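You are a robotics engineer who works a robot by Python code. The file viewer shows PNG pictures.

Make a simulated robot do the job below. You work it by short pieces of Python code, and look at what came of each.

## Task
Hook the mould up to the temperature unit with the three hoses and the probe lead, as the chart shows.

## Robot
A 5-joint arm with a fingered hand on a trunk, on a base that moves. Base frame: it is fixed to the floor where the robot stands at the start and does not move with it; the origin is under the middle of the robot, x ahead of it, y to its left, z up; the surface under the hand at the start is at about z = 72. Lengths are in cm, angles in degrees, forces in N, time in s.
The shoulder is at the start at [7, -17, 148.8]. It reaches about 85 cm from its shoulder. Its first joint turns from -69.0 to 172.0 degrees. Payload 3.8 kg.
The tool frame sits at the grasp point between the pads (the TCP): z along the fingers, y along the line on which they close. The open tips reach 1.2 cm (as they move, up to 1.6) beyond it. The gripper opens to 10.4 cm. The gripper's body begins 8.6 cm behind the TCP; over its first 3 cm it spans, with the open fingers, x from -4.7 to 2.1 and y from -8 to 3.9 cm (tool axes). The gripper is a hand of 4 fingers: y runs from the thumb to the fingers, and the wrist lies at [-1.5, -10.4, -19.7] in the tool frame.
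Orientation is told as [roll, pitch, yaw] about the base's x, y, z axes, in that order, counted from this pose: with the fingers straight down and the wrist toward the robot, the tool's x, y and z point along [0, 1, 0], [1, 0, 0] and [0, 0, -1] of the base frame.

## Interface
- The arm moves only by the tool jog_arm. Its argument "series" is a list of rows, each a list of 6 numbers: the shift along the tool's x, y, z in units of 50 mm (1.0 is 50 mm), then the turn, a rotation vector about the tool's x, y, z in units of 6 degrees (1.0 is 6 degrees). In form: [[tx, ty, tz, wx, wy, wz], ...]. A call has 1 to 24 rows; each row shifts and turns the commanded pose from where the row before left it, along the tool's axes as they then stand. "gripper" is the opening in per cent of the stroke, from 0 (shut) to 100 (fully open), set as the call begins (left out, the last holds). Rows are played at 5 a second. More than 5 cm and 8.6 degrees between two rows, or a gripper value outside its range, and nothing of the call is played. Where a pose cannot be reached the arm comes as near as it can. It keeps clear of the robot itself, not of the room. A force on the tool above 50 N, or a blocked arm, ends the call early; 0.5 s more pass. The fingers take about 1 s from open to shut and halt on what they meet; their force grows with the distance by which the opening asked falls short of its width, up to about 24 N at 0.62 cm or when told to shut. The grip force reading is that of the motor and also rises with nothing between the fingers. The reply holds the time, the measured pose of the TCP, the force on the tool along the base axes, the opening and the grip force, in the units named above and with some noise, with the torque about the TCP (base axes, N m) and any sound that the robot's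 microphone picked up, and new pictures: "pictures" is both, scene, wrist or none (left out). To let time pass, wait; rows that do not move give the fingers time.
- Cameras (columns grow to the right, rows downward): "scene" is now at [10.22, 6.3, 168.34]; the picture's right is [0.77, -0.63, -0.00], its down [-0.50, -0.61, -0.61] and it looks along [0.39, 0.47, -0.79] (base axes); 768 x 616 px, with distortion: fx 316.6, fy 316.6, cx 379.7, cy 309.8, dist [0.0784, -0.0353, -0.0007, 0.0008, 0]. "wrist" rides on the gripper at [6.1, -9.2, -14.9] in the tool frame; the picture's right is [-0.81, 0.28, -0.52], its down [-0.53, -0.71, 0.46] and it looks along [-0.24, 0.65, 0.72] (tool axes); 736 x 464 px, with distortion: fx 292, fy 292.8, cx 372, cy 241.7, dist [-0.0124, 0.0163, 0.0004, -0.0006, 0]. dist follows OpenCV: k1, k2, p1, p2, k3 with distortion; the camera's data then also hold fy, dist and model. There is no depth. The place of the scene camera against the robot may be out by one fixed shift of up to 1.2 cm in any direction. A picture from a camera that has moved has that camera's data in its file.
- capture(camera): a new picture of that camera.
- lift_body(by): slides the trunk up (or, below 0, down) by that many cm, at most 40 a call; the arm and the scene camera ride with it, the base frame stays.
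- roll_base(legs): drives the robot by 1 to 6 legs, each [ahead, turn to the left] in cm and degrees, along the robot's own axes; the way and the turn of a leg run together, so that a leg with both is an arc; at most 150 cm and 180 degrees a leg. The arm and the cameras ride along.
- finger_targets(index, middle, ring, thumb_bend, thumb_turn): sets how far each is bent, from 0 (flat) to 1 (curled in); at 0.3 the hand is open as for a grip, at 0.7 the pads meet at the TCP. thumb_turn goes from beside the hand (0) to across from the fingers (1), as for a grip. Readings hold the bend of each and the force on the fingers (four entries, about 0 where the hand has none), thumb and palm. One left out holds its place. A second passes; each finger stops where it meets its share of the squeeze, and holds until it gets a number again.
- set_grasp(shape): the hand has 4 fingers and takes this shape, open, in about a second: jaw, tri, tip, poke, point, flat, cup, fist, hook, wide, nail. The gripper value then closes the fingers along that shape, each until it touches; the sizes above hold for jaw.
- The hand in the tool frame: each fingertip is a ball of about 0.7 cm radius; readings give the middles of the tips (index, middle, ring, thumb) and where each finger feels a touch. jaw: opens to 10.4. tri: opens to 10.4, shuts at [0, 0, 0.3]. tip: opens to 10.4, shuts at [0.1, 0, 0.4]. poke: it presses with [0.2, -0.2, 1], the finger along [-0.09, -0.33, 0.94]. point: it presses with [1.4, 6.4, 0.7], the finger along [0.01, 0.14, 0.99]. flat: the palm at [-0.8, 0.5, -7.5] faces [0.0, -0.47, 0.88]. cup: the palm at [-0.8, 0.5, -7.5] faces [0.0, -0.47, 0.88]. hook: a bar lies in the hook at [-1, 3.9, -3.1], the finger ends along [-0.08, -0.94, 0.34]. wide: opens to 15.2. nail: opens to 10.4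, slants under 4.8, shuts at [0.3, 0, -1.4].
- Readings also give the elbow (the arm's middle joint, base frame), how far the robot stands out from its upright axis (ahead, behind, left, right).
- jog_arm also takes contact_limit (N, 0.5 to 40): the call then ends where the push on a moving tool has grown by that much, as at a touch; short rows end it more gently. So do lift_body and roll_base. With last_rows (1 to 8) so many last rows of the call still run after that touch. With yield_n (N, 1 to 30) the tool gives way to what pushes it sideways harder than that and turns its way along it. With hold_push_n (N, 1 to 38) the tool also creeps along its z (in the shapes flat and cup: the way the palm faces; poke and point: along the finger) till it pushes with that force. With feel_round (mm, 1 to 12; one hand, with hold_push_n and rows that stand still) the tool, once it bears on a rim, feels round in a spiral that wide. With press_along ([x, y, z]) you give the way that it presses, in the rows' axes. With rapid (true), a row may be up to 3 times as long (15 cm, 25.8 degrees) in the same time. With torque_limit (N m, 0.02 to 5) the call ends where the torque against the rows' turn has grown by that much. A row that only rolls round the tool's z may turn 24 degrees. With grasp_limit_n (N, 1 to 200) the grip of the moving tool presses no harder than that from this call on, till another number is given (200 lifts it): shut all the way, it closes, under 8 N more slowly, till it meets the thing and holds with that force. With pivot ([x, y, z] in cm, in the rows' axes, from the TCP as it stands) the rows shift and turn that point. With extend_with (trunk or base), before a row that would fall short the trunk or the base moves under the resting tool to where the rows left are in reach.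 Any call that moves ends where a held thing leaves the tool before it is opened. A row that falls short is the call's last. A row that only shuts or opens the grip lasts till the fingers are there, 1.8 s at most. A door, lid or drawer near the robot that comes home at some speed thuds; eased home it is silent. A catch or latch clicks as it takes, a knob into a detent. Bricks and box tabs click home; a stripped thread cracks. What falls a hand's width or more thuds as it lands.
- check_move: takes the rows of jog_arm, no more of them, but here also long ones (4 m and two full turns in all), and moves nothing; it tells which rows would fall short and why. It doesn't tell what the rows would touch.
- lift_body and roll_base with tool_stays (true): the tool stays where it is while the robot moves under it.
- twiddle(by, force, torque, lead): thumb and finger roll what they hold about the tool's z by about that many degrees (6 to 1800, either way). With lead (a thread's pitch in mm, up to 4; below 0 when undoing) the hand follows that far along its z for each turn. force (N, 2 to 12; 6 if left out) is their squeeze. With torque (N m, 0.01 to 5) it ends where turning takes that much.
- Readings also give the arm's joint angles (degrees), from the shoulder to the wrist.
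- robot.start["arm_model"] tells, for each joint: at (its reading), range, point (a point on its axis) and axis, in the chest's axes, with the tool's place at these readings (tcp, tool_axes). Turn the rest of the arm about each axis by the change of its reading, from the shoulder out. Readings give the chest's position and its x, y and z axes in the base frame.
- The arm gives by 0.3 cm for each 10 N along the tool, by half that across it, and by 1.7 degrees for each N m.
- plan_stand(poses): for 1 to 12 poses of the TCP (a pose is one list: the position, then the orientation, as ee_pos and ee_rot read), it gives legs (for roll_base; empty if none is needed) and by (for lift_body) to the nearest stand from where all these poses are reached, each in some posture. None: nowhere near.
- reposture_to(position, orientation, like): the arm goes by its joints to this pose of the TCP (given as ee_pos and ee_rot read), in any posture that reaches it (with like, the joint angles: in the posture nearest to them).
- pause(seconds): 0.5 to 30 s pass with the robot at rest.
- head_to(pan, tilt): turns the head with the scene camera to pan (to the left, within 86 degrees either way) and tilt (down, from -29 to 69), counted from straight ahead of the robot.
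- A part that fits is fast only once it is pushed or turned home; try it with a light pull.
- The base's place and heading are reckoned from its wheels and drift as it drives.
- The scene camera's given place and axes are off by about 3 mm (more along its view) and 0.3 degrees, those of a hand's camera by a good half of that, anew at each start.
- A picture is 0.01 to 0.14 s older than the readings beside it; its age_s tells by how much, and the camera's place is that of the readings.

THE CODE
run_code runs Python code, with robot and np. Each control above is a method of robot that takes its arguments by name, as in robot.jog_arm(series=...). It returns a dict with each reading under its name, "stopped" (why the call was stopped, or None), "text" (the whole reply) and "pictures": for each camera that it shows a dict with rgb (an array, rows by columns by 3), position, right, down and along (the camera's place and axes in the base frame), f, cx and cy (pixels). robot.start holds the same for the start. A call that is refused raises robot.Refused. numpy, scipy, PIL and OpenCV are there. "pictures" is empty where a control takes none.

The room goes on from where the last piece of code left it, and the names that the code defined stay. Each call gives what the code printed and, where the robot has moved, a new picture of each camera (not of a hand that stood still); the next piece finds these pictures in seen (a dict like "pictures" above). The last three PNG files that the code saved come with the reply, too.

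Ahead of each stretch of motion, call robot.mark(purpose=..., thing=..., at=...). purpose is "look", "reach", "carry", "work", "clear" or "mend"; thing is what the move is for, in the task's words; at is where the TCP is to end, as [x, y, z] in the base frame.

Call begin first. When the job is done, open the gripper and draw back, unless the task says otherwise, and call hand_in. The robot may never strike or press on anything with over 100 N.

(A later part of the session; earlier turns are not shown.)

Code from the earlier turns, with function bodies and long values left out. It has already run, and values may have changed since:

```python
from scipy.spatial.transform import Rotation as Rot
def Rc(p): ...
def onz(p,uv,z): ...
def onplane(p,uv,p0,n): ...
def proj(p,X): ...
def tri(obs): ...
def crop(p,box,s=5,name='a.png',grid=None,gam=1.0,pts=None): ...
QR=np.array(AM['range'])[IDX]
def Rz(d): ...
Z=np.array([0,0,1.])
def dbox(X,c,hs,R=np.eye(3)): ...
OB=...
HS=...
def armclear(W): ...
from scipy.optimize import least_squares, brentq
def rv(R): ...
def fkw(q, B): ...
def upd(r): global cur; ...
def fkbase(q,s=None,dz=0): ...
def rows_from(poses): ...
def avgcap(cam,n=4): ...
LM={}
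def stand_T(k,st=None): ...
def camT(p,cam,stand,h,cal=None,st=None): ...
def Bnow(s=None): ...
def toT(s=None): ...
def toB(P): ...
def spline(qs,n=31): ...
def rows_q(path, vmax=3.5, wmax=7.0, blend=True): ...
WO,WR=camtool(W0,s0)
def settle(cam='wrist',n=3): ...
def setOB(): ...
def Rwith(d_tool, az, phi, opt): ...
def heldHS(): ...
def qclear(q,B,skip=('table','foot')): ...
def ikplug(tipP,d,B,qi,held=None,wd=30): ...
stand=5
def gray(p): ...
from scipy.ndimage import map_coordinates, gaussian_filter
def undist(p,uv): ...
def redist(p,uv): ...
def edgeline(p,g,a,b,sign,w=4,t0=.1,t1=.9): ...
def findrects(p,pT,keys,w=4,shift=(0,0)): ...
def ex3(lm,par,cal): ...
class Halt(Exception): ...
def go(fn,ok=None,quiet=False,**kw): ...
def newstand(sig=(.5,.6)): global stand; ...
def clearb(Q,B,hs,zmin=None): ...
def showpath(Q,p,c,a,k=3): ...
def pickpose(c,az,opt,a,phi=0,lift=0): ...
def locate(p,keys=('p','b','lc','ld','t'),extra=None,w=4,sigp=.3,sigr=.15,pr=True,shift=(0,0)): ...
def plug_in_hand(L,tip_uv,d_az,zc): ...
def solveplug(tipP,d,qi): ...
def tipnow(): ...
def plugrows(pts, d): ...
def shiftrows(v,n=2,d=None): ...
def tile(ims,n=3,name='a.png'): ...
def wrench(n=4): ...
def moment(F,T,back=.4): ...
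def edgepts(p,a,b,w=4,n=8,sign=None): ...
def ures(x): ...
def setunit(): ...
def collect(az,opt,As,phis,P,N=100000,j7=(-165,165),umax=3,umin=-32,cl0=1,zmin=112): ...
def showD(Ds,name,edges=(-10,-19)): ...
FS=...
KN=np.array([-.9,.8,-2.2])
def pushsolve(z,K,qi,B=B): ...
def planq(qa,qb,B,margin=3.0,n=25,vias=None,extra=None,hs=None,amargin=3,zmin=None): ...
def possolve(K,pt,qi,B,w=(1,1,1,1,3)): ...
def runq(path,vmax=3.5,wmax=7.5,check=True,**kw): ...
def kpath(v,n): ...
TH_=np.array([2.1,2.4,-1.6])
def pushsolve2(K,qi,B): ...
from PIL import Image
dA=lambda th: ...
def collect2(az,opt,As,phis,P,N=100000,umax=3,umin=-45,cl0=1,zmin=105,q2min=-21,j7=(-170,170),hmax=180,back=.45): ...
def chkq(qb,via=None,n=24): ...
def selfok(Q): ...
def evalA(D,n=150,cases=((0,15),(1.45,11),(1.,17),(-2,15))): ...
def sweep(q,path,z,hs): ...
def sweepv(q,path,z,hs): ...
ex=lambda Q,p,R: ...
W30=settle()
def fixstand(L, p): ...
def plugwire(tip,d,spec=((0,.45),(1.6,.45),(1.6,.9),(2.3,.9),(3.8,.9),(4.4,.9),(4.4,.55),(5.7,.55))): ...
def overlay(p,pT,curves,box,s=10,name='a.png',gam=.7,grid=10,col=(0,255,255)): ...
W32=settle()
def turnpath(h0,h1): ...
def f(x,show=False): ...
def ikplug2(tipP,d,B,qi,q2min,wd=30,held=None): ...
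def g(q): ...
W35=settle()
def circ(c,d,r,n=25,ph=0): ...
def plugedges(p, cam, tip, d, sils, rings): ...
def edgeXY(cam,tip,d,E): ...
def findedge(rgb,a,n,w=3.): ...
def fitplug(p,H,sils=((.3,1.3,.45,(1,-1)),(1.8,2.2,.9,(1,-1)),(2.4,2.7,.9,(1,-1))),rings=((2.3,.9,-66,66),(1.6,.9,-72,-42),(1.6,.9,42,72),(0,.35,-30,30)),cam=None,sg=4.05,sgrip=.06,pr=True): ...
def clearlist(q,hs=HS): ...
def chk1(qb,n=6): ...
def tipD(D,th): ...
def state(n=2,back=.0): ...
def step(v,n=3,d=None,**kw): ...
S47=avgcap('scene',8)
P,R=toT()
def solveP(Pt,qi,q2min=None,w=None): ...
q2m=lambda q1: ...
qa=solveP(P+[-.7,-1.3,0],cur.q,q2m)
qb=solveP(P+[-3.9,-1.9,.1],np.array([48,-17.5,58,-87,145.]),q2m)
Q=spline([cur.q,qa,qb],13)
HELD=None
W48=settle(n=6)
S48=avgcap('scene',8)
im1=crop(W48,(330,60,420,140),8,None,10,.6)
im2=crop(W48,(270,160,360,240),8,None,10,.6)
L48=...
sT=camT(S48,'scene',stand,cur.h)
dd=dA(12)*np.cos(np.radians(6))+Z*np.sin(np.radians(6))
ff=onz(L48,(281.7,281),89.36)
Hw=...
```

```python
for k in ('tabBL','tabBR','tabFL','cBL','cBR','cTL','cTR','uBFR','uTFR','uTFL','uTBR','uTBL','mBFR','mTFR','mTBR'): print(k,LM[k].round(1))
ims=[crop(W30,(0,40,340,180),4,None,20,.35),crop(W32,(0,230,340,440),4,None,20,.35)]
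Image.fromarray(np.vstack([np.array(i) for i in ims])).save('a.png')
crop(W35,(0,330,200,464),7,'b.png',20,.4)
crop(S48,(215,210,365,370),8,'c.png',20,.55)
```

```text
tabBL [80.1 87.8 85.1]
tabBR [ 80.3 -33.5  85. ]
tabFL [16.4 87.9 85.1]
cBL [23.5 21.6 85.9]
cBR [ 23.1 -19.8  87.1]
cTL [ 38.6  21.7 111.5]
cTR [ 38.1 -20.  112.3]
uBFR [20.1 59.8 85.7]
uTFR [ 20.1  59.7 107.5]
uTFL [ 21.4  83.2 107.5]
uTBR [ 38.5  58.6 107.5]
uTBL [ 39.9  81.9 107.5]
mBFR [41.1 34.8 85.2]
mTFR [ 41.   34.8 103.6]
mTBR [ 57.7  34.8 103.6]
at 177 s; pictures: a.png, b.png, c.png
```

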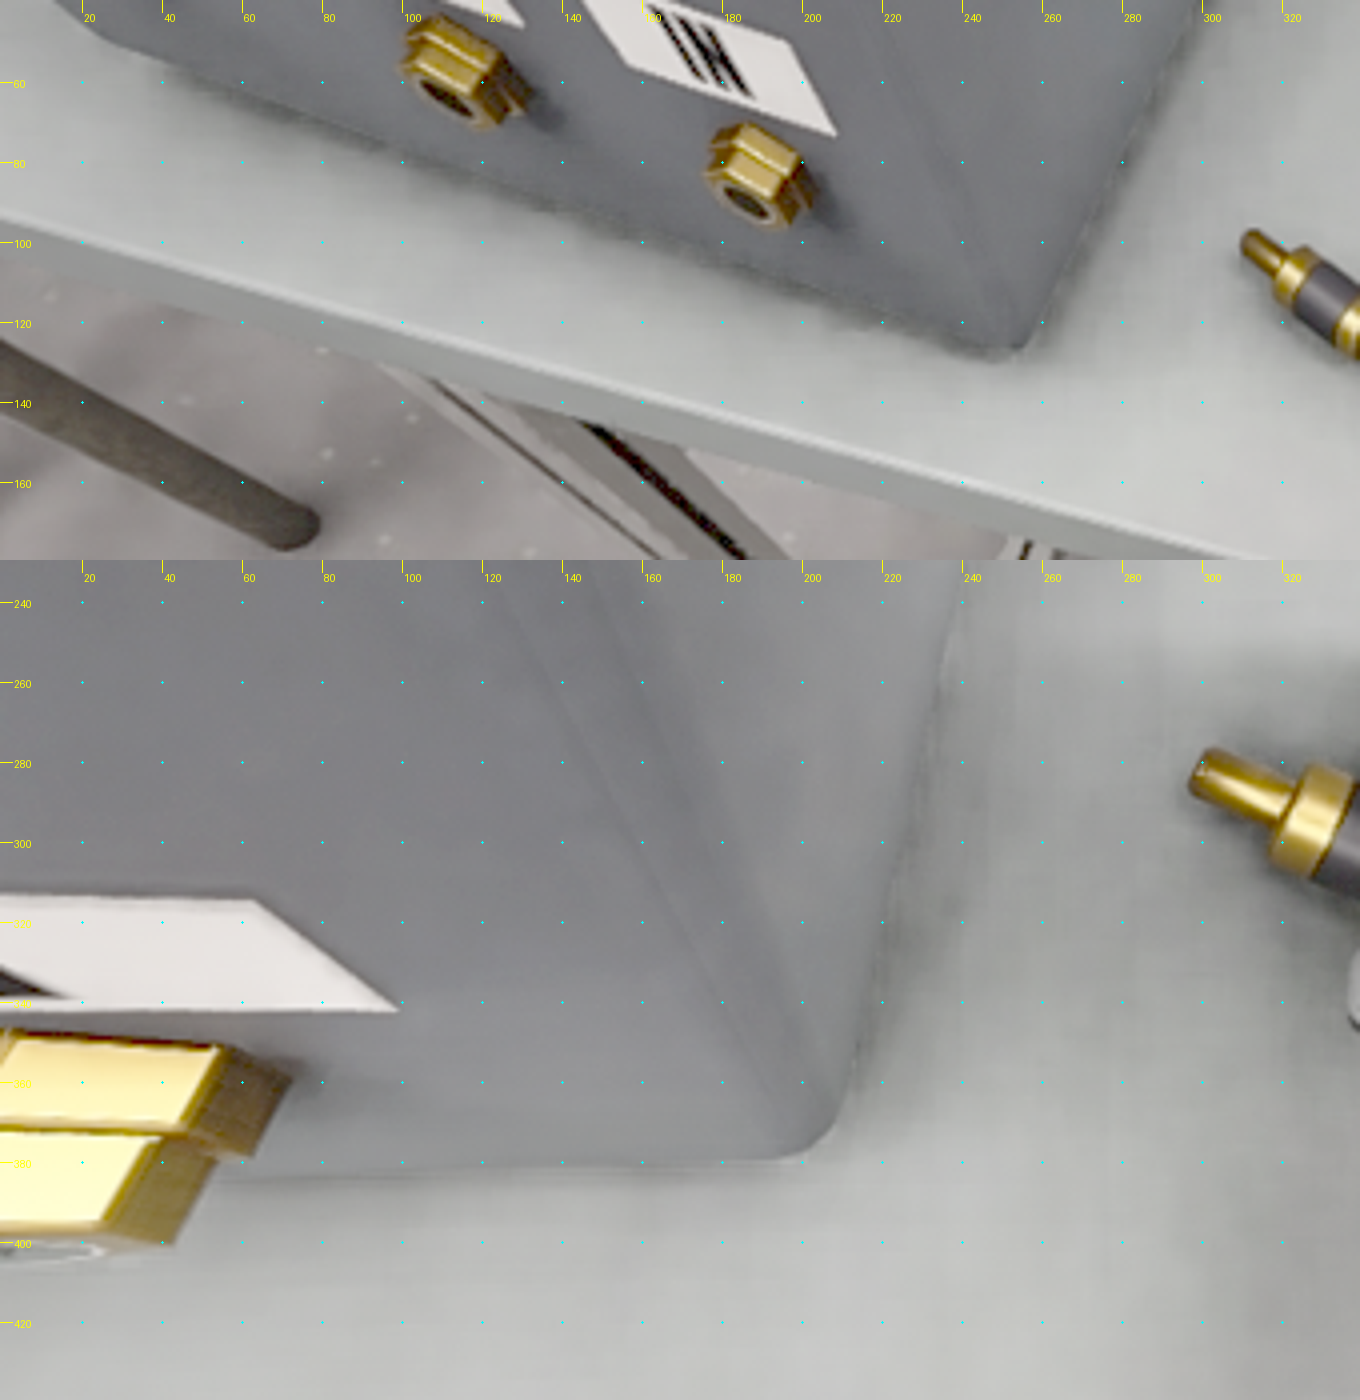

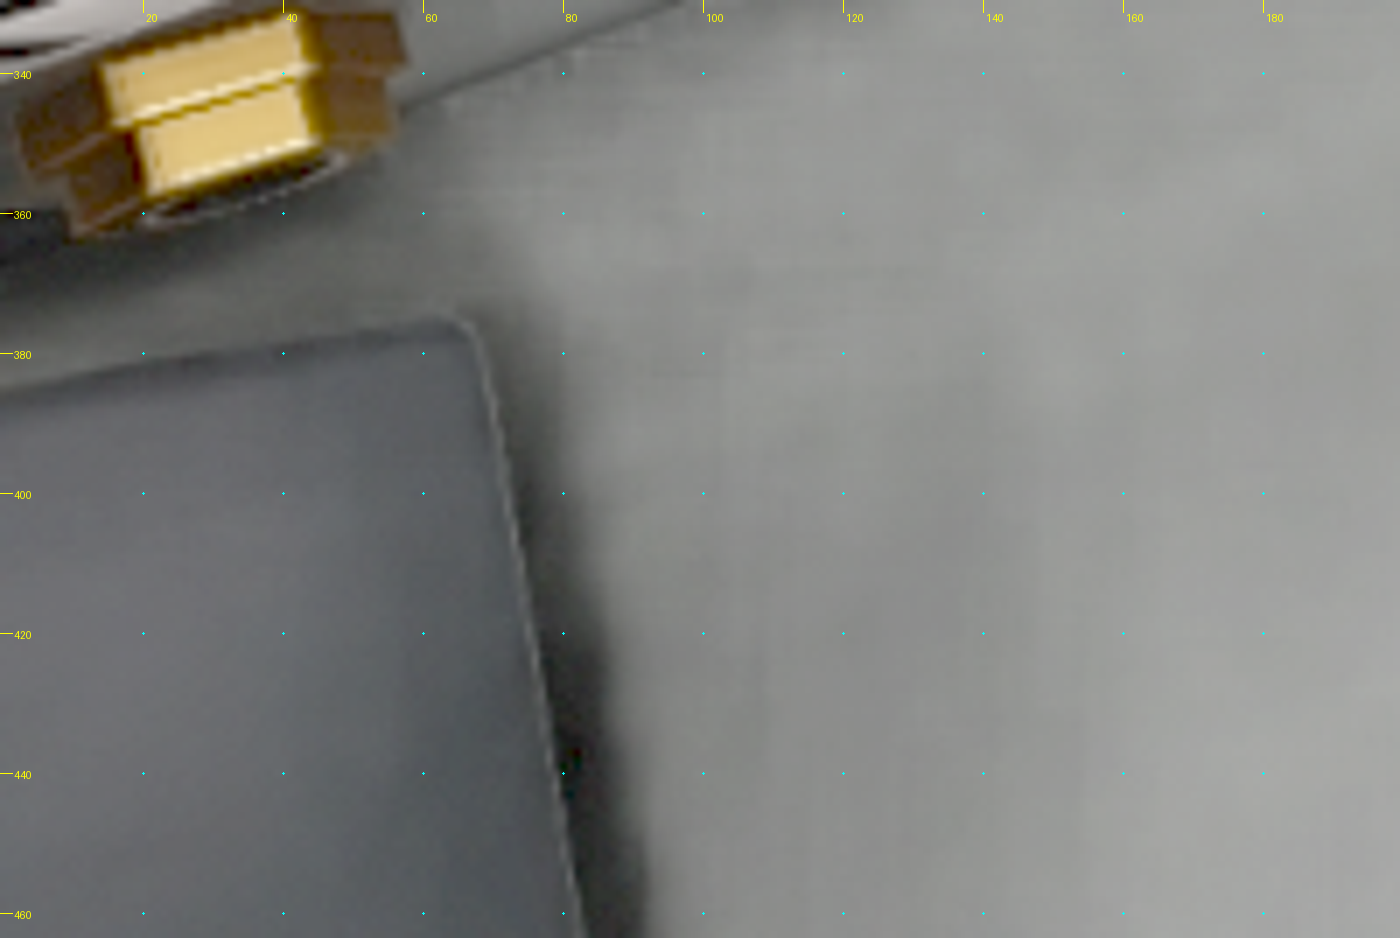

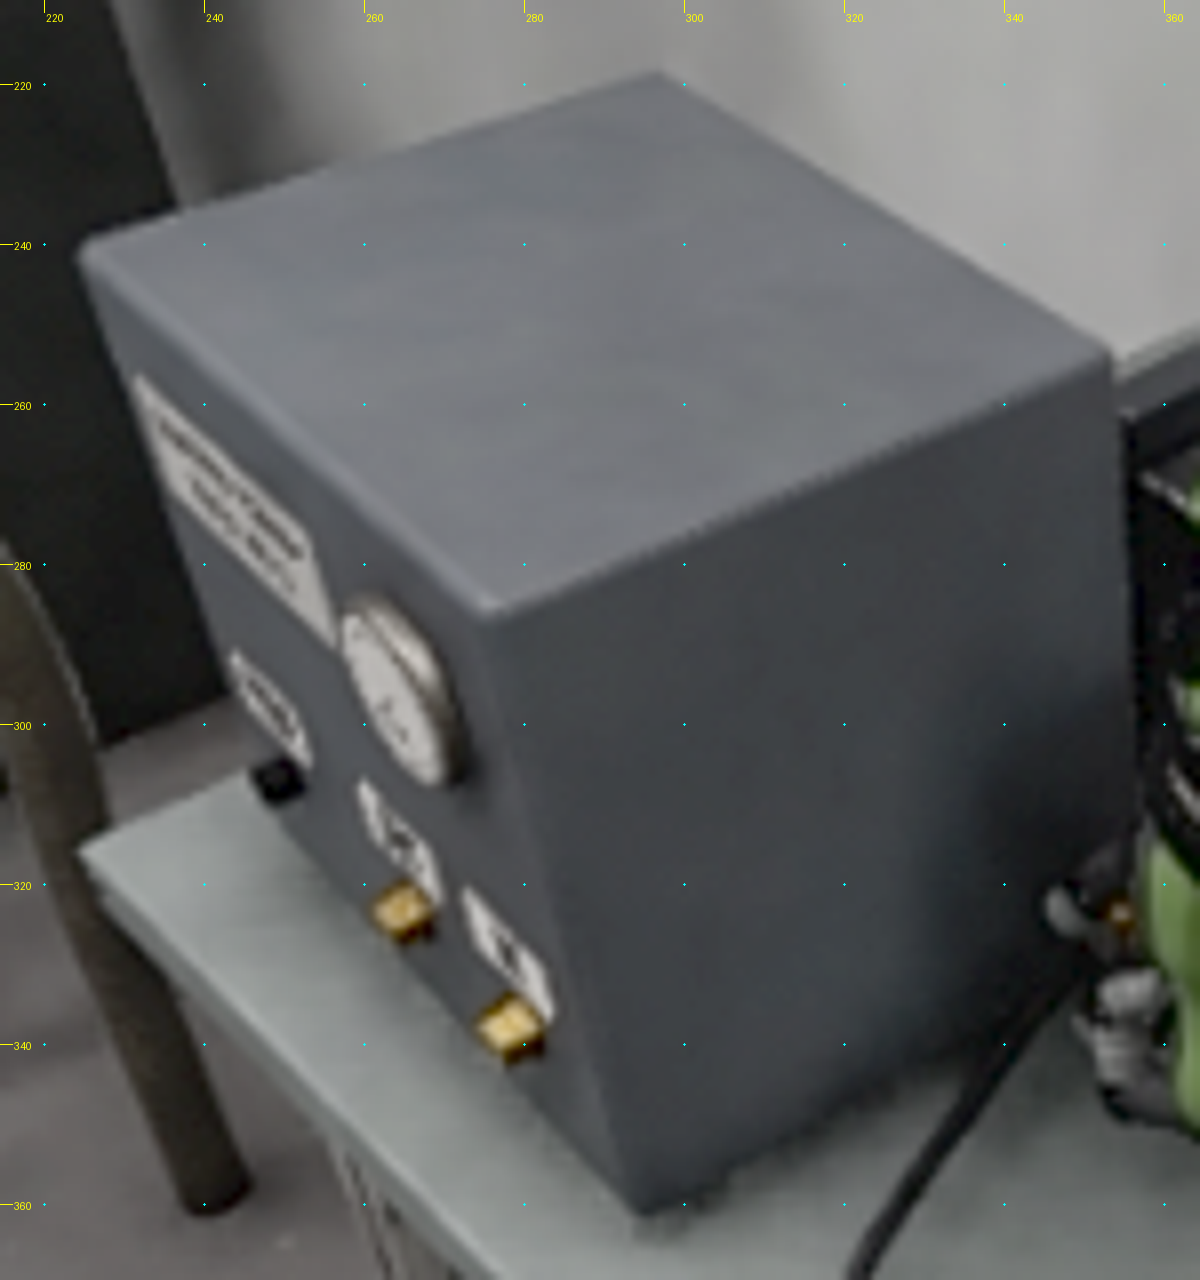

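```python
print(FS.round(1).tolist()); print(KN,TH_)
PK=np.array([.2,-.2,1.]);PD=np.array([-.09,-.33,.94]);PD/=np.linalg.norm(PD)
PS=np.vstack([FS[FS[:,2]<-2.5],[np.r_[PK-PD*s,.8] for s in (2,3.5,5,6.5)]])
K=np.array([37.2,58.3,106.2]);fd=np.array([0,np.cos(np.radians(22)),np.sin(np.radians(22))])
def pokefit(x0,fixuv=None,fixh=None):
    def f(x):
        q=x[:5];B=x[5:9].copy()
        if fixuv is not None: B[:2]=fixuv
        if fixh is not None: B[3]=fixh
        p,R,c,a=clearb(q[None],B,PS);p,R=p[0],R[0];W=fkw(q,B)[2]
        return np.r_[5*(p+R@PK-K),20*(R@PD-fd),3*max(0,2-c[0]),3*max(0,4-a[0]),max(0,-3-q[1]),np.clip(QR[:,0]+12-q,0,None),np.clip(q-QR[:,1]+12,0,None),max(0,38-q[2]),max(0,B[2]-146),max(0,108-B[2]),.02*(q-cur.q),.03*(x[5:9]-Bnow())]
    s=least_squares(f,x0);x=s.x.copy()
    if fixuv is not None: x[5:7]=fixuv
    p,R,c,a=clearb(x[None,:5],x[5:9],PS);dd=R[0]@PD
    return s.cost,x,np.degrees([np.arctan2(dd[1],dd[0]),np.arcsin(dd[2])]),c[0],a[0]
rng=np.random.default_rng(0);B=Bnow()
for uv in (B[:2],[-8,10],[-6,18],[-10,25],[-4,30]):
    rs=sorted([pokefit(np.r_[rng.uniform([-20,0,40,-80,60],[60,50,110,80,160]),uv,rng.uniform(115,145),rng.uniform(45,100)],uv) for i in range(6)],key=lambda t:t[0])
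    for r_ in rs[:2]: print(round(r_[0],1),r_[1].round(0),r_[2].round(0),round(r_[3],1),round(r_[4],1))
```

```text
[[1.1, -0.8, -4.8, 0.7], [1.1, -0.7, -4.0, 0.8], [1.1, -0.7, -3.2, 0.8], [1.1, -0.6, -2.4, 0.9], [1.1, -0.0, -2.3, 0.9], [1.1, 0.6, -2.3, 1.0], [1.1, 1.2, -2.2, 1.0], [1.1, 1.8, -3.6, 1.1], [1.1, 2.3, -5.1, 1.1], [1.1, 2.9, -6.5, 1.2], [-0.9, -0.8, -4.8, 0.7], [-0.9, -0.7, -4.0, 0.8], [-0.9, -0.7, -3.2, 0.8], [-0.9, -0.6, -2.4, 0.9], [-0.9, -0.0, -2.3, 0.9], [-0.9, 0.6, -2.3, 1.0], [-0.9, 1.2, -2.2, 1.0], [-0.9, 1.8, -3.6, 1.1], [-0.9, 2.3, -5.1, 1.1], [-0.9, 2.9, -6.5, 1.2], [-2.8, -0.8, -4.8, 0.7], [-2.8, -0.7, -4.0, 0.8], [-2.8, -0.7, -3.2, 0.8], [-2.8, -0.6, -2.4, 0.9], [-2.8, -0.0, -2.3, 0.9], [-2.8, 0.6, -2.3, 1.0], [-2.8, 1.2, -2.2, 1.0], [-2.8, 1.8, -3.6, 1.1], [-2.8, 2.3, -5.1, 1.1], [-2.8, 2.9, -6.5, 1.2], [0.0, -2.0, -2.5, 0.8], [0.4, -2.6, -3.3, 0.9], [0.8, -3.2, -4.2, 1.1], [1.2, -3.8, -5.0, 1.2], [0.8, -3.7, -6.5, 1.4], [0.4, -3.5, -8.0, 1.6], [0.0, -3.4, -9.5, 1.8], [0.4, 0.8, -9.0, 1.9], [0.3, -1.1, -10.5, 2.0], [0.3, -3.1, -12.0, 2.1], [0.2, -5.0, -13.5, 2.2], [-3.0, 0.8, -9.0, 1.7], [-2.9, -1.1, -10.5, 1.9], [-2.9, -3.1, -12.0, 2.0], [-2.8, -5.0, -13.5, 2.2], [-1.5, -7.2, -15.3, 4.0], [-1.5, -8.8, -17.5, 4.2], [-1.5, -10.4, -19.7, 4.5], [6.1, -9.2, -14.9, 1.8]]
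[-0.9  0.8 -2.2] [ 2.1  2.4 -1.6]
3.5 [ 33.  -3.  99. -71. 153. -11.   2. 123.  60.] [90. 21.] 1.3 4.0
3.5 [ 33.  -3.  99. -71. 153. -11.   2. 123.  60.] [90. 21.] 1.3 4.0
4.0 [ 16.  -3. 116. -71. 151.  -8.  10. 128.  59.] [90. 21.] 1.3 4.0
4.0 [ 16.  -3. 116. -71. 151.  -8.  10. 128.  59.] [90. 21.] 1.3 4.0
4.5 [  3.  -3. 129. -69. 148.  -6.  18. 129.  57.] [90. 21.] 1.3 4.0
4.5 [  3.  -3. 129. -69. 148.  -6.  18. 129.  57.] [90. 21.] 1.3 4.0
4.6 [  0.  -3. 132. -62. 138. -10.  25. 127.  49.] [90. 21.] 1.3 4.6
4.6 [  0.  -3. 132. -62. 138. -10.  25. 127.  49.] [90. 21.] 1.3 4.6
5.6 [-22.  -3. 132. -42. 139.  -4.  30. 136.  52.] [90. 21.] 1.3 13.1
5.6 [-22.  -3. 132. -42. 139.  -4.  30. 136.  52.] [90. 21.] 1.3 13.1
at 177 s; pictures: none, as the robot has not moved
```

```python
B=Bnow();hP=63.;zP=B[2]
OB['plugA']=(np.array([35,56.6,89.]),np.array([4.5,1.1,1.2]),Rz(12))
def pokeq(Kp,qi,Bp,fd=fd):
    def f(q):
        p,R=fkw(q,Bp)[:2];return np.r_[p+R@PK-Kp,20*(R@PD-fd)]
    s=least_squares(f,qi);return s.x,np.linalg.norm(s.fun)
BP=np.array([B[0],B[1],zP,hP]);qi=np.array([33,-3,99,-71,153.])
PSf=np.vstack([PS,[np.r_[PK-PD*.7,.7]]])
for dv,dz in ((-3.5,-.5),(0,0),(2.5,1.3),(5,3)):
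    q,e=pokeq(K+[0,dv,dz],qi,BP);p,R,W,_=fkw(q,BP);X=PS[:,:3]@R.T+p
    print(dv,q.round(1),round(e,3),{k:round((dbox(X,*b)-PS[:,3]).min(),1) for k,b in OB.items() if (dbox(X,*b)-PS[:,3]).min()<4},armclear(W[None]).round(1),'cam',(p+R@WO).round(1),'x',R[:,0].round(2))
qpp,_=pokeq(K+[-.3,-3.5,-.5],qi,BP);hsu=np.vstack([HS,PSf])
def f(qa,show=False):
    c1,a1=sweepv(qa,turnpath(B[3],hP),B[2],hsu);ps=np.array([fkw(cur.q,B)[0],fkw(qa,B)[0],fkw(qa,BP)[0],fkw(qpp,BP)[0]])
    if show: print(qa.round(0),ps.round(1),c1.min(),a1.min())
    return np.r_[(qa-cur.q)*.12,(qpp-qa)*.12,np.diff(ps,axis=0).ravel()*.2,6*np.clip(3.2-np.r_[c1,a1],0,None),3*max(0,-10.5-(qa[0]-30)*.3-qa[1])]
qa=least_squares(f,[25,-6,110,-85,150]).x;f(qa,True)
ex=lambda Q,p,R:3*np.clip(np.maximum(-15.8-(Q[:,0]-44)*.27,-99)*(np.arange(len(Q))>1)+(-99)*(np.arange(len(Q))<=1)-Q[:,1],0,None)
Q1,p,c,a=planq(cur.q,qa,B,hs=HS,margin=3,extra=ex);showpath(Q1,p,c,a,3)
Q2,p,c,a=planq(qa,qpp,BP,hs=PSf,margin=3);showpath(Q2,p,c,a,4)
rows,_=rows_q(Q1);print(len(rows),robot.check_move(series=rows)['text'][:100])
```

```text
-3.5 [ 27.9   3.3 109.1 -73.5 155.7] 0.0 {'mould': 2.3} [0.9] cam [ 34.7  37.7 114.3] x [ 0.87 -0.26  0.41]
0 [ 33.    1.  101.8 -72.4 155.7] 0.0 {'unit': 1.1, 'mould': 2.5} [2.2] cam [ 35.4  41.2 114.9] x [ 0.89 -0.25  0.38]
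2.5 [ 37.7  -0.3  96.5 -72.5 156. ] 0.0 {'unit': -1.4, 'mould': 3.2} [2.8] cam [ 35.8  43.7 116.2] x [ 0.9  -0.24  0.35]
5 [ 42.8  -1.5  90.8 -72.6 156.5] 0.0 {'unit': -2.1} [3.7] cam [ 36.2  46.2 118. ] x [ 0.91 -0.23  0.33]
[ 46. -12. 101. -86. 149.] [[ 33.9  54.7  90.2]
 [ 43.9  47.8 116.1]
 [ 26.5  62.8 116.1]
 [ 36.6  53.9 105.3]] 3.135364006855735 3.1816680106258097
    [ 49. -18.  59. -92. 144.] [33.9 54.7 90.2] hand 0.2 arm 6.2
    [ 50. -17.  65. -98. 145.] [35.  53.3 93.2] hand 2.1 arm 5.8
    [  51.  -17.   71. -103.  146.] [35.5 52.5 96.7] hand 3.1 arm 5.7
    [  51.  -17.   77. -105.  148.] [ 35.7  52.2 100.6] hand 3.4 arm 6.0
    [  50.  -18.   84. -105.  149.] [ 36.3  51.8 104.4] hand 3.0 arm 6.0
    [  50.  -17.   90. -103.  150.] [ 37.8  51.1 107.6] hand 3.6 arm 5.6
    [ 48. -15.  94. -98. 149.] [ 39.9  50.  110.3] hand 5.3 arm 4.8
    [ 47. -13.  98. -92. 149.] [ 42.1  48.9 113.1] hand 7.1 arm 3.9
    [ 46. -12. 101. -86. 149.] [ 43.9  47.8 116.1] hand 8.3 arm 3.2
    [ 46. -12. 101. -86. 149.] [ 26.5  62.8 116.1] hand 3.1 arm 9.0
    [ 43.  -9. 105. -86. 150.] [ 28.3  60.7 115.1] hand 3.2 arm 7.3
    [ 40.  -7. 108. -84. 151.] [ 30.   58.8 113.7] hand 3.0 arm 5.6
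    [ 36.  -4. 111. -82. 152.] [ 31.7  57.  112.1] hand 3.6 arm 4.0
    [ 33.  -2. 112. -80. 154.] [ 33.4  55.4 110.2] hand 3.0 arm 2.5
    [ 30.   1. 112. -77. 155.] [ 35.   54.3 108. ] hand 3.1 arm 1.5
    [ 28.   3. 109. -74. 156.] [ 36.6  53.9 105.3] hand 2.6 arm 0.9
11 every row is in reach
fingertips at the last pose, as now bent (base frame): [[32.9, 56.7, 115.0], [
at 177 s; pictures: scene, wrist
```

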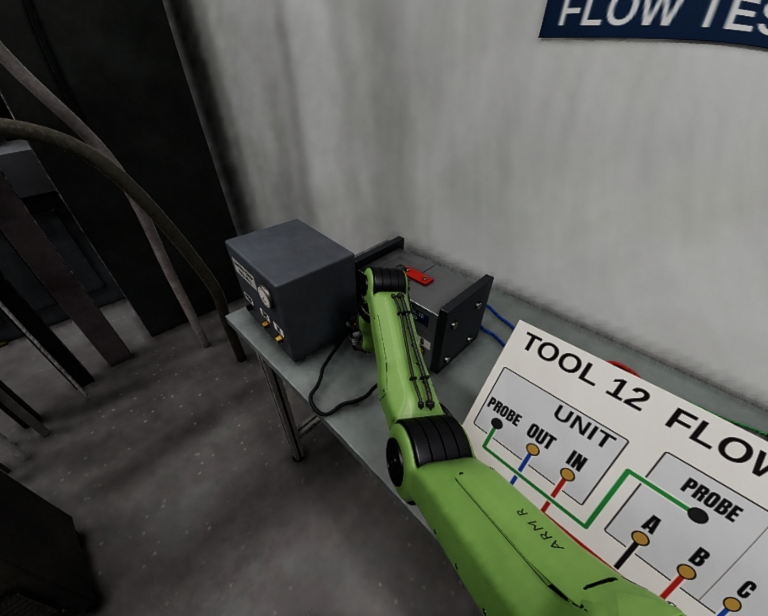

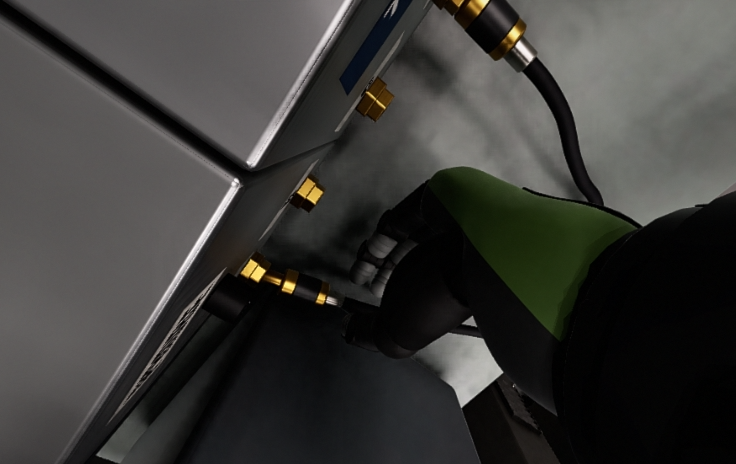

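```python
def pokefit2(x0,wz=.05,mid=(2.0,1.0)):
    def f(x):
        q=x[:5];Bp=np.r_[B[:2],x[5],B[3]]
        p,R,c,a=clearb(q[None],Bp,PS);p,R=p[0],R[0]
        return np.r_[5*(p+R@PK-K),20*(R@PD-fd),3*max(0,1.1-c[0]),3*max(0,3.5-a[0]),2*max(0,q2m(q[0]+5)+4-q[1]),np.clip(QR[:,0]+10-q,0,None),np.clip(q-QR[:,1]+10,0,None),max(0,38-q[2]),wz*(x[5]-B[2])]
    s=least_squares(f,x0);x=s.x;Bp=np.r_[B[:2],x[5],B[3]];p,R,c,a=clearb(x[None,:5],Bp,PS);dd=R[0]@PD
    return s.cost,x,np.degrees([np.arctan2(dd[1],dd[0]),np.arcsin(dd[2])]),c[0],a[0],R[0][:,0],p[0]+R[0]@WO
for wz in (.02,.3):
    rs=sorted([pokefit2(np.r_[rng.uniform([20,-15,40,-90,90],[70,0,110,0,160]),rng.uniform(112,140)],wz) for i in range(6)],key=lambda t:t[0])
    for r_ in rs[:3]: print(round(r_[0],1),r_[1].round(0),r_[2].round(0),round(r_[3],1),round(r_[4],1),r_[5].round(2),r_[6].round(1))
```

```text
34.5 [ 40. -15.  37. -34. 139. 151.] [92.  7.] 1.3 14.0 [ 0.95 -0.09  0.3 ] [ 38.4  44.1 119.2]
34.5 [ 40. -15.  37. -34. 139. 151.] [92.  7.] 1.3 14.0 [ 0.95 -0.09  0.3 ] [ 38.4  44.1 119.2]
36.1 [ 63. -20.  76. -97. 150. 111.] [91.  8.] 1.2 3.1 [ 0.97 -0.1   0.21] [ 39.3  43.9 118.9]
40.3 [ 62. -19.  76. -96. 148. 112.] [92.  7.] 1.2 3.4 [ 0.97 -0.08  0.23] [ 39.4  44.  119.1]
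40.3 [ 62. -19.  76. -96. 148. 112.] [92.  7.] 1.2 3.4 [ 0.97 -0.08  0.23] [ 39.4  44.  119.1]
40.3 [ 62. -19.  76. -96. 148. 112.] [92.  7.] 1.2 3.4 [ 0.97 -0.08  0.23] [ 39.4  44.  119.1]
at 177 s; pictures: none, as the robot has not moved
```

```python
def f(x,show=False):
    qa,qp,z,h=x[:5],x[5:10],x[10],x[11];Bz=np.r_[B[:2],z,B[3]];Bp=np.r_[B[:2],z,h]
    c1,a1=sweepv(qa,turnpath(B[3],h),z,hsu);p,R,c,a=clearb(qp[None],Bp,PS);p,R=p[0],R[0]
    ps=np.array([fkw(cur.q,Bz)[0],fkw(qa,Bz)[0],fkw(qa,Bp)[0],p]);dd=R@PD
    if show: print(qa.round(0),qp.round(0),z.round(1),h.round(1),ps.round(1).tolist(),c1.min().round(1),a1.min().round(1),c,a,np.degrees([np.arctan2(dd[1],dd[0]),np.arcsin(dd[2])]).round(0))
    return np.r_[(qa-cur.q)*.06,(qp-qa)*.12,np.diff(ps,axis=0).ravel()*.2,.1*(z-B[2]),.1*(h-B[3]),6*np.clip(3-np.r_[c1,a1],0,None),3*max(0,q2m(qa[0])+2-qa[1]),3*max(0,q2m(qp[0]+4)+5.5-qp[1]),5*(p+R@PK-K),14*(dd-fd),3*max(0,4.5-a[0]),max(0,z-146),max(0,qp[4]-160),max(0,42-qp[2])]
for z0 in (125,140):
    x=least_squares(f,np.r_[35,-6,80,-60,150,30,-3,80,-55,150,z0,58]).x;f(x,True)
XP=x
```

```text
[  47.  -15.   83. -111.  146.] [ 47. -13.  89. -88. 151.] 119.1 51.6 [[33.9, 54.7, 87.8], [36.1, 48.5, 96.4], [30.0, 53.9, 96.4], [36.9, 57.3, 106.0]] 2.9 3.7 [1.19] [4.49] [89. 13.]
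[ 35. -12.  82. -63. 148.] [ 29.  -8.  77. -55. 149.] 139.6 55.3 [[33.9, 54.7, 108.3], [44.6, 51.6, 115.3], [34.4, 61.0, 115.3], [36.9, 57.4, 106.0]] 3.0 9.5 [1.15] [11.53] [88. 14.]
at 177 s; pictures: none, as the robot has not moved
```

```python
hP=53.;BP=np.array([B[0],B[1],B[2],hP]);fd2=np.array([0,np.cos(np.radians(14)),np.sin(np.radians(14))])
for dv,dz in ((-2.5,-.5),(0,0),(2.5,1.3),(5,3)):
    q,e=pokeq(K+[0,dv,dz],[47,-13,89,-88,151.],BP,fd2);p,R,W,_=fkw(q,BP);X=PS[:,:3]@R.T+p
    print(dv,q.round(1),round(q[1]-q2m(q[0]),1),round(e,3),{k:round((dbox(X,*b)-PS[:,3]).min(),1) for k,b in OB.items() if (dbox(X,*b)-PS[:,3]).min()<4},armclear(W[None]).round(1))
qpp,_=pokeq(K+[-.2,-2.5,-.5],[47,-13,89,-88,151.],BP,fd2)
def f(qa,show=False):
    c1,a1=sweepv(qa,turnpath(B[3],hP),B[2],hsu);ps=np.array([fkw(cur.q,B)[0],fkw(qa,B)[0],fkw(qa,BP)[0],fkw(qpp,BP)[0]])
    if show: print(qa.round(0),ps.round(1),c1.min(),a1.min())
    return np.r_[(qa-cur.q)*.12,(qpp-qa)*.12,np.diff(ps,axis=0).ravel()*.2,6*np.clip(2.8-np.r_[c1,a1],0,None),3*max(0,q2m(qa[0])+1.5-qa[1]),max(0,-108-qa[3])]
qa=least_squares(f,[47,-15,83,-105,146]).x;f(qa,True)
Q1=spline([cur.q,qa],13);print(clearb(Q1,B,HS)[2].round(1));Q2=spline([qa,qpp],13);print(clearb(Q2,BP,PSf)[2].round(1))
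rows,_=rows_q(Q1);print(len(rows),robot.check_move(series=rows)['text'][:60])
```

```text
-2.5 [ 39.1 -10.4  97.  -84.8 147.6] 4.6 0.0 {'unit': 3.7, 'mould': 2.8} [4.8]
0 [ 42.9 -11.3  90.7 -83.  149. ] 4.7 0.0 {'unit': 1.2, 'mould': 3.0} [5.3]
2.5 [ 47.6 -12.1  84.2 -81.7 150.6] 5.1 0.0 {'unit': -1.3, 'mould': 3.9} [5.8]
5 [ 52.9 -12.9  76.9 -80.1 152.4] 5.8 0.0 {'unit': -1.6} [6.7]
[  42.  -15.   84. -106.  145.] [[ 33.9  54.7  90.2]
 [ 36.2  47.8  95. ]
 [ 29.   54.2  95. ]
 [ 36.7  54.8 105.5]] 2.7160943258215022 4.35489609808606
[0.2 0.7 1.2 1.8 2.4 2.9 2.8 2.7 2.8 3.  3.1 3.  2.9]
[3.5 3.3 3.  2.8 2.6 2.5 2.3 2.3 2.2 2.2 2.3 2.4 2.5]
4 every row is in reach
fingertips at the last pose, as now be
at 177 s; pictures: scene, wrist
```

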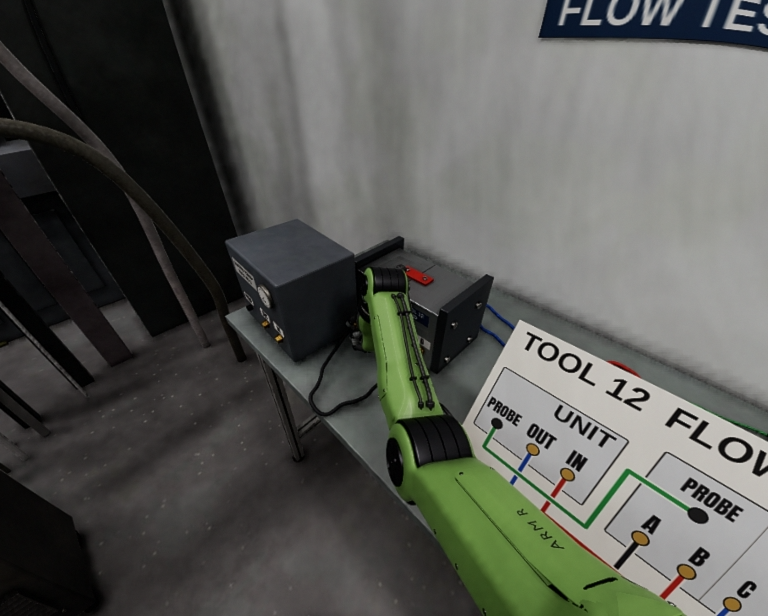

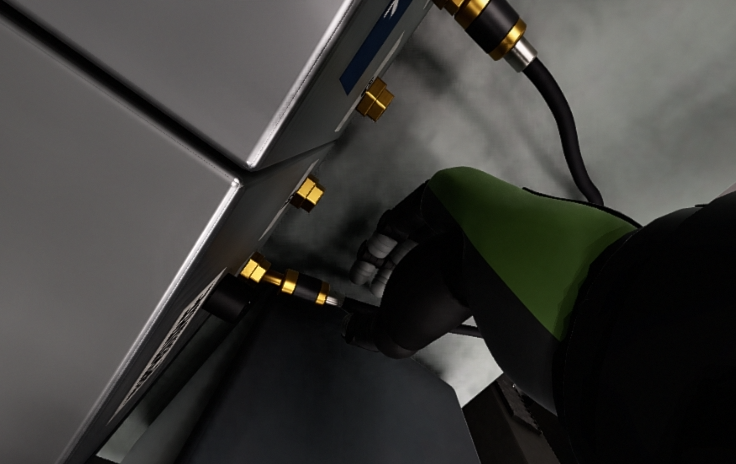

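```python
robot.mark(purpose='reach',thing='temperature unit, which blocks port A',at=toB(K+[-.3,-1,-.2]).round(1).tolist())
runq(Q1,3,7)
go('set_grasp',shape='poke')
go('roll_base',legs=[[0,float(hP-Bnow()[3])]],quiet=True);newstand();BP=Bnow();print(BP)
qpp,e=pokeq(K+[-.2,-2.5,-.5],[47,-13,89,-88,151.],BP,fd2)
runq(spline([cur.q,qpp],13),3,7)
W49=settle(n=6);P,R=toT();print(P,P+R@PK,cur.r['bend'])
```

```text
rows 4
stopped None; time_s 177.9; ee_pos [24.05, 54.45, 95.07]; ee_rot [5.5, 60.2, -74.6]; force [0.4, -0.7, 0.3]; torque [0.02, -0.02, -0.02]
finger_gap 1.84; gripper_force 0.0; finger forces [0.0, 0.0, 0.1, 0.0, 0.1, 0.0]
fingertips [[0.92, 1.66, 0.37], [-0.79, 1.63, 0.39], [-2.51, -0.65, -5.48], [0.0, -1.85, 0.35]]
joint angles [41.9, -14.7, 0.0, 84.8, 0.0, -106.8, 145.0]; chest position [-11.16, -1.5, 121.6]; 
  >> joints allow a turn about the tool's z of: [0.0, 0.0]
q err [-0.42 -0.12  0.89 -0.48 -0.19]
[set_grasp] stopped None; time_s 179.5; ee_pos [24.11, 54.32, 95.03]; ee_rot [5.4, 60.3, -74.7]; force [0.6, 0.5, -0.5]; torque [0.02, -0.03, 0.02]
finger_gap 0.0; gripper_force 0.2; finger forces [0.0, 0.0, 0.1, 0.0, 0.1, 0.1]
fingertips [[0.14, 0.69, 0.57], [-0.83, -0.29, -4.49], [-2.42, -0.79, -5.22], [1.09, 0.06, -3.87]]
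joint angles [42.0, -14.6, 0.0, 84.6, 0.0, -106.6, 145.1]; chest position [-11.16, -1.49, 121.6]; 
[-11.35   1.71 121.6   53.05]
rows 6
stopped None; time_s 182.9; ee_pos [22.95, 61.6, 105.32]; ee_rot [80.9, 72.8, -6.0]; force [-0.3, -0.5, 0.5]; torque [-0.02, -0.04, 0.03]
finger_gap 0.0; gripper_force 0.0; finger forces [0.0, 0.1, 0.0, 0.0, 0.0, 0.1]
fingertips [[0.3, 0.0, 0.25], [-0.84, -0.42, -4.71], [-2.54, -0.73, -5.55], [0.48, -0.32, -4.1]]
joint angles [38.9, -10.6, 0.0, 97.1, 0.0, -84.7, 147.8]; chest position [-11.17, -1.51, 121.6]; 
  >> joints allow a turn about the tool's z of: [0.0, 0.0]
q err [-0.16 -0.08 -0.13  0.39  0.06]
[ 36.97  54.92 105.41] [ 37.29  55.88 105.62] [0.71, 0.93, 0.95, 1.0, 1.0]
at 183 s; pictures: scene, wrist
```

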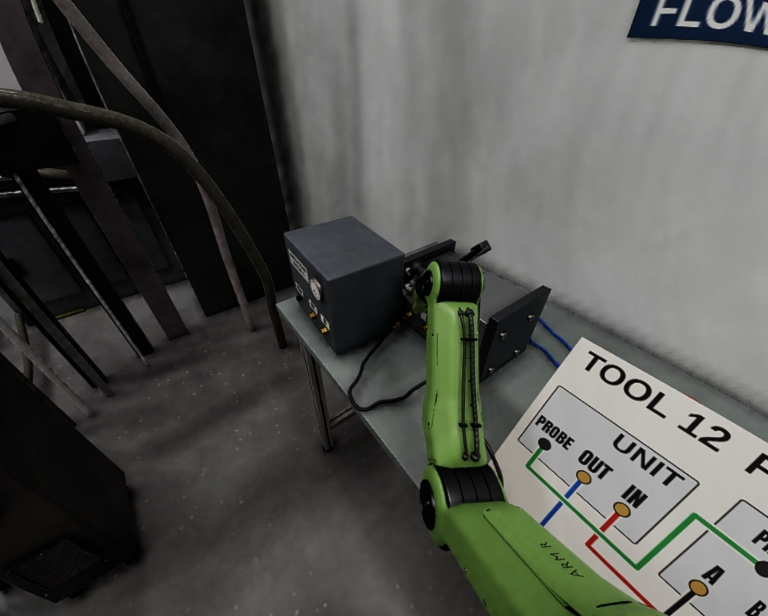

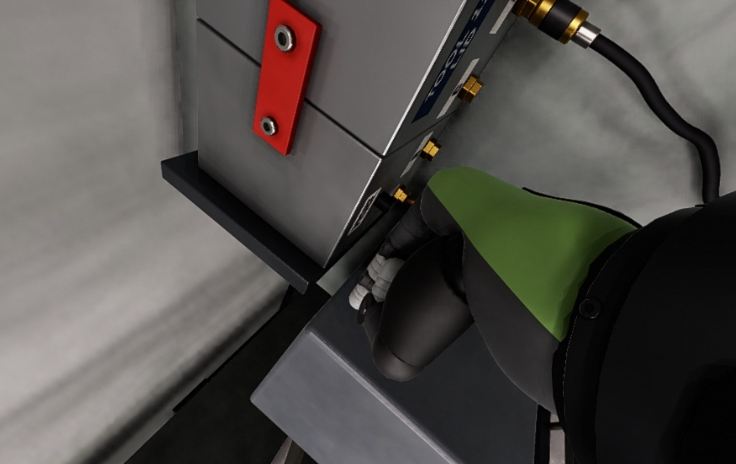

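```python
def pokerows(v,n):
    P,R=toT();B=Bnow();p0,R0=fkw(cur.q,B)[:2];k0=p0+R0@PK;d0=R0@PD;qs=[cur.q]
    for i in range(1,n+1): qs.append(pokeq(k0+np.array(v)*i/n,qs[-1],B,d0)[0])
    return rows_from([fkbase(q) for q in qs])
def pstate(n=1):
    Fs=[]
    for i in range(n):
        r=robot.pause(seconds=.5);upd(r);Fs.append(r.get('mean force',r['force']))
    F=stand_T(stand)[0]@np.mean(Fs,0);P,R=toT();t=r['touch'][0]
    print('F',F.round(1),'|F| %.1f'%np.linalg.norm(F),'tip',(P+R@cur.tips[0]).round(2),'tool',cur.tips[0],'touch',None if t is None else (P+R@np.array(t)).round(2),r['finger forces'],cur.q);return F
robot.mark(purpose='work',thing='temperature unit, nudge it 2 cm off port A',at=toB(K+[-.3,.8,.5]).round(1).tolist())
r=upd(robot.jog_arm(series=pokerows([-.3,2.9,.4],6),contact_limit=4));print(r['stopped'])
F=pstate()
S50=avgcap('scene',4);W50=settle(n=4)
r=upd(robot.jog_arm(series=pokerows([-.1,1.3,.5],4)));print(r['stopped'])
F=pstate()
```

```text
stopped in row 6: the force on the tool changed by as much as was asked; the commanded pose now lies on the row's line, as far along as the tool got
F [ 0.  -1.  -0.3] |F| 1.1 tip [ 36.69  57.55 105.61] tool [0.15 0.02 0.32] touch [ 37.25  58.19 105.4 ] [0.9, 0.1, 0.0, 0.1, 0.0, 0.0] [ 42.2 -11.7  91.5 -83.2 149.2]
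None
F [ -2.1 -22.9  -5.3] |F| 23.6 tip [ 36.68  57.53 105.88] tool [0.16 0.15 0.3 ] touch [ 37.23  58.28 105.56] [22.7, 0.1, 0.0, 0.1, 0.1, 0.0] [ 43.5 -11.9  89.9 -84.3 150.1]
at 187 s; pictures: scene, wrist
```

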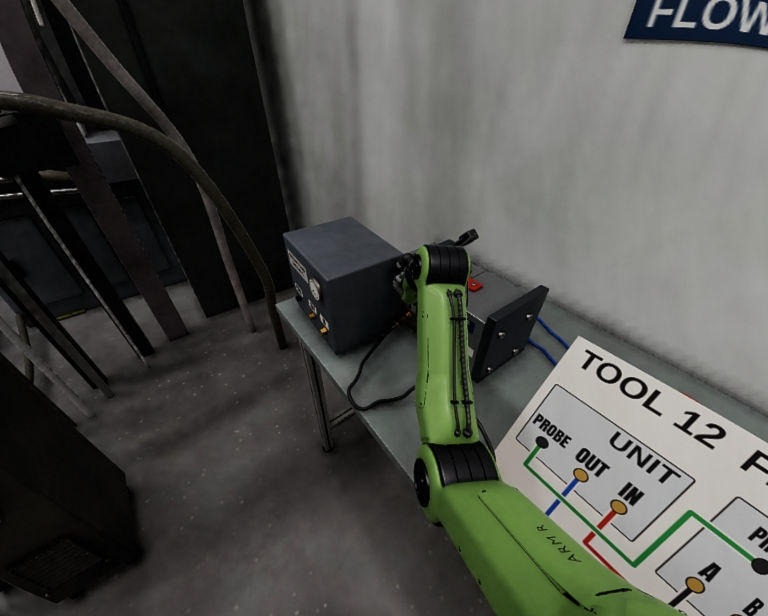

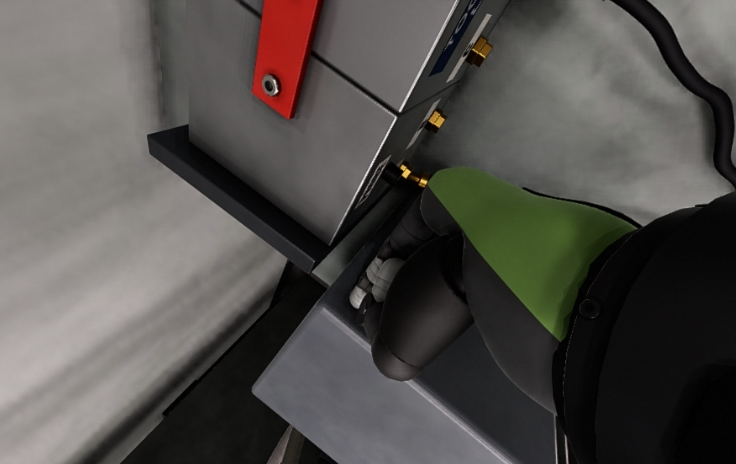

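```python
r=upd(robot.jog_arm(series=pokerows([-.12,.6,.85],3)));print(r['stopped'])
F=pstate()
if np.linalg.norm(F)<41 and not r['stopped']:
    dv=np.clip((40+F[1])/17,0,.5);dz=np.clip((21+F[2])/11,0,.6);print(dv,dz)
    r=upd(robot.jog_arm(series=pokerows([-.05,dv,dz],3)));print(r['stopped'])
    F=pstate()
S51=avgcap('scene',4);W51=avgcap('wrist',4)
```

```text
None
F [ -2.1 -32.2  -8.3] |F| 33.3 tip [ 36.75  57.56 106.12] tool [0.17 0.47 0.44] touch [ 37.16  58.23 105.63] [32.7, 0.1, 0.1, 0.1, 0.0, 0.0] [ 44.9 -11.9  89.1 -86.  150.8]
0.4570113526546577 0.6
None
F [  3.1 -34.1  -8. ] |F| 35.2 tip [ 36.81  57.76 107.66] tool [ 0.23 -0.37  0.16] touch [ 37.06  58.46 107.28] [34.0, 0.0, 0.0, 0.0, 0.1, 0.0] [ 45.8 -12.1  88.5 -85.6 151. ]
at 190 s; pictures: scene, wrist
```

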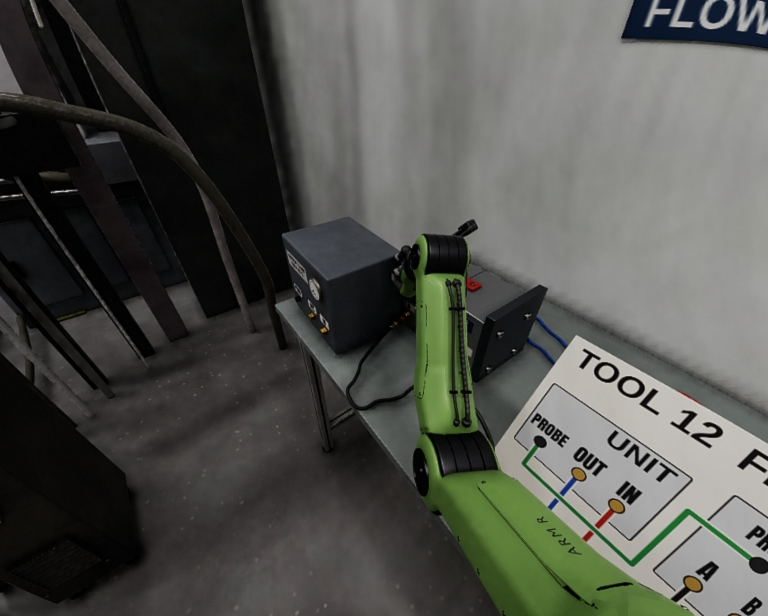

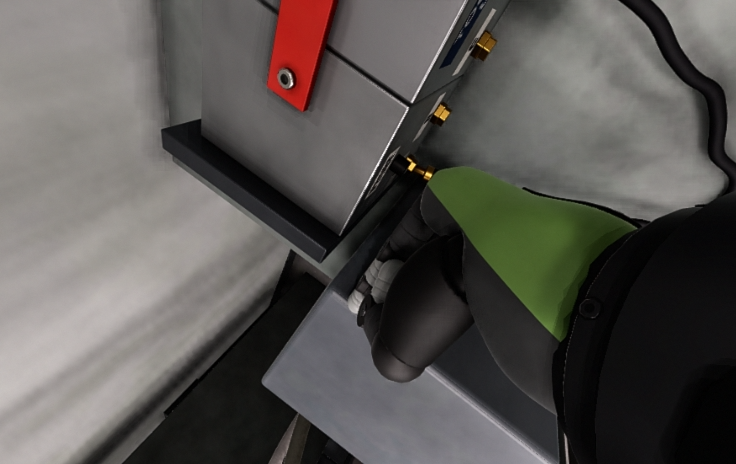

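```python
import cv2
def track(a,b,c,h=9):
    A=gray(a).astype(np.float32);Bm=gray(b).astype(np.float32);x,y=c
    ys,xs=np.mgrid[y-h:y+h+1,x-h:x+h+1].astype(float);t=A[y-h:y+h+1,x-h:x+h+1].ravel()
    res=cv2.matchTemplate(Bm[y-h-8:y+h+9,x-h-8:x+h+9],A[y-h:y+h+1,x-h:x+h+1],cv2.TM_CCOEFF_NORMED);j,i=np.unravel_index(res.argmax(),res.shape)
    def f(d):
        w=map_coordinates(Bm,[ys+d[1],xs+d[0]],order=3).ravel();return (w-w.mean())/w.std()-(t-t.mean())/t.std()
    return least_squares(f,[i-8.+.01,j-8.+.01],diff_step=None,x_scale=1).x
pts={'unitTFL':(285,234),'unitTBL':(351,219),'unitTFR':(326,279),'gauge':(314,289),'OUT':(312,316),'IN':(324,328),'unitBFR':(338,351),'tabFL':(278,304),'hose':(352,398),'bolt1':(530,310),'bolt2':(504,335),'plateB':(480,376),'chartTL':(580,340),'leg':(328,448),'blue':(548,350)}
for k,c in pts.items(): print(k,track(S50,S51,c).round(2))
print(S50['position'],S51['position'],np.degrees(rv(Rc(S51)@Rc(S50).T)))
```

```text
unitTFL [-1.66  0.99]
unitTBL [-2.47  0.64]
unitTFR [-0.94 -0.09]
gauge [-0.87  0.2 ]
OUT [-0.79  0.22]
IN [-0.62 -0.09]
unitBFR [-0.36 -0.38]
tabFL [-0.82  0.67]
hose [-1.81 -0.74]
bolt1 [-3.17 -0.96]
bolt2 [-2.99 -0.9 ]
plateB [-1.37 -0.76]
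chartTL [-5.48 -1.88]
leg [0.01 0.6 ]
blue [-2.04 -0.42]
[ -5.39  11.74 143.09] [ -5.    11.01 143.15] [ 0.31  0.17 -0.04]
at 190 s; pictures: none, as the robot has not moved
```

```python
c0=camT(S50,'scene',stand,cur.h);c1=camT(S51,'scene',stand,cur.h)
nf=Rz(-3.38)@np.array([1.,0,0]);pf=np.array([19.75,59.35,90])
X={}
for k,c in pts.items():
    if k in('unitTFL','unitTBL','unitTFR'): X[k]=onz(c0,c,107.7)
    elif k in('gauge','OUT','IN'): X[k]=onplane(c0,c,pf-nf*.8,nf)
    elif k in('unitBFR',): X[k]=onz(c0,c,86)
    elif k in('tabFL','plateB','blue'): X[k]=onz(c0,c,85.2)
    elif k in('bolt1','bolt2'): X[k]=onplane(c0,c,np.array([0,34.5,0]),np.array([0,1.,0]))
    elif k=='chartTL': X[k]=onz(c0,c,111.6)
    elif k=='leg': X[k]=onz(c0,c,2)
ks=list(X);D=np.array([track(S50,S51,pts[k]) for k in ks]);XX=np.array([X[k] for k in ks]);uv0=np.array([pts[k] for k in ks],float)
stat=np.array([k in('tabFL','plateB','blue','bolt1','bolt2','chartTL','leg') for k in ks])
def pr(x):
    q=dict(c1);R=Rot.from_rotvec(np.radians(x[3:])).as_matrix()@Rc(c1);q.update(position=c1['position']+x[:3],right=R[:,0],down=R[:,1],along=R[:,2]);return proj(q,XX)-uv0-D
for nm,m in (('static only',stat),('all',np.ones(len(ks),bool))):
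    s=least_squares(lambda x:np.r_[pr(x)[m].ravel()/.08,x[:3]/.3,x[3:]/.3],np.zeros(6),loss='soft_l1');print(nm,s.x.round(2));print({k:(-e).round(2).tolist() for k,e in zip(ks,pr(s.x))})
print('1 mm in v at the top moves by',proj(c0,[X['unitTBL']+[0,.1,0]])-proj(c0,[X['unitTBL']]))
```

```text
static only [ 0.06 -0.02 -0.06  0.02  0.01  0.06]
{'unitTFL': [-0.17, 0.13], 'unitTBL': [-0.69, -0.12], 'unitTFR': [1.33, -0.19], 'gauge': [1.07, 0.02], 'OUT': [0.67, 0.02], 'IN': [1.07, -0.09], 'unitBFR': [1.11, -0.34], 'tabFL': [0.01, 0.05], 'bolt1': [-0.08, -0.18], 'bolt2': [-0.03, -0.05], 'plateB': [0.78, -0.06], 'chartTL': [-0.01, 0.06], 'leg': [-0.13, -0.01], 'blue': [0.11, 0.3]}
all [-0.29 -0.01  0.06 -0.02 -0.11 -0.01]
{'unitTFL': [-0.99, -0.02], 'unitTBL': [-1.25, -0.4], 'unitTFR': [0.34, -0.24], 'gauge': [0.16, 0.01], 'OUT': [-0.01, 0.06], 'IN': [0.33, -0.0], 'unitBFR': [0.54, -0.22], 'tabFL': [-0.48, 0.07], 'bolt1': [-0.09, -0.29], 'bolt2': [-0.2, -0.03], 'plateB': [0.65, 0.09], 'chartTL': [-0.09, 0.21], 'leg': [0.0, 0.05], 'blue': [0.36, 0.3]}
1 mm in v at the top moves by [-0.21 -0.13]
at 190 s; pictures: none, as the robot has not moved
```

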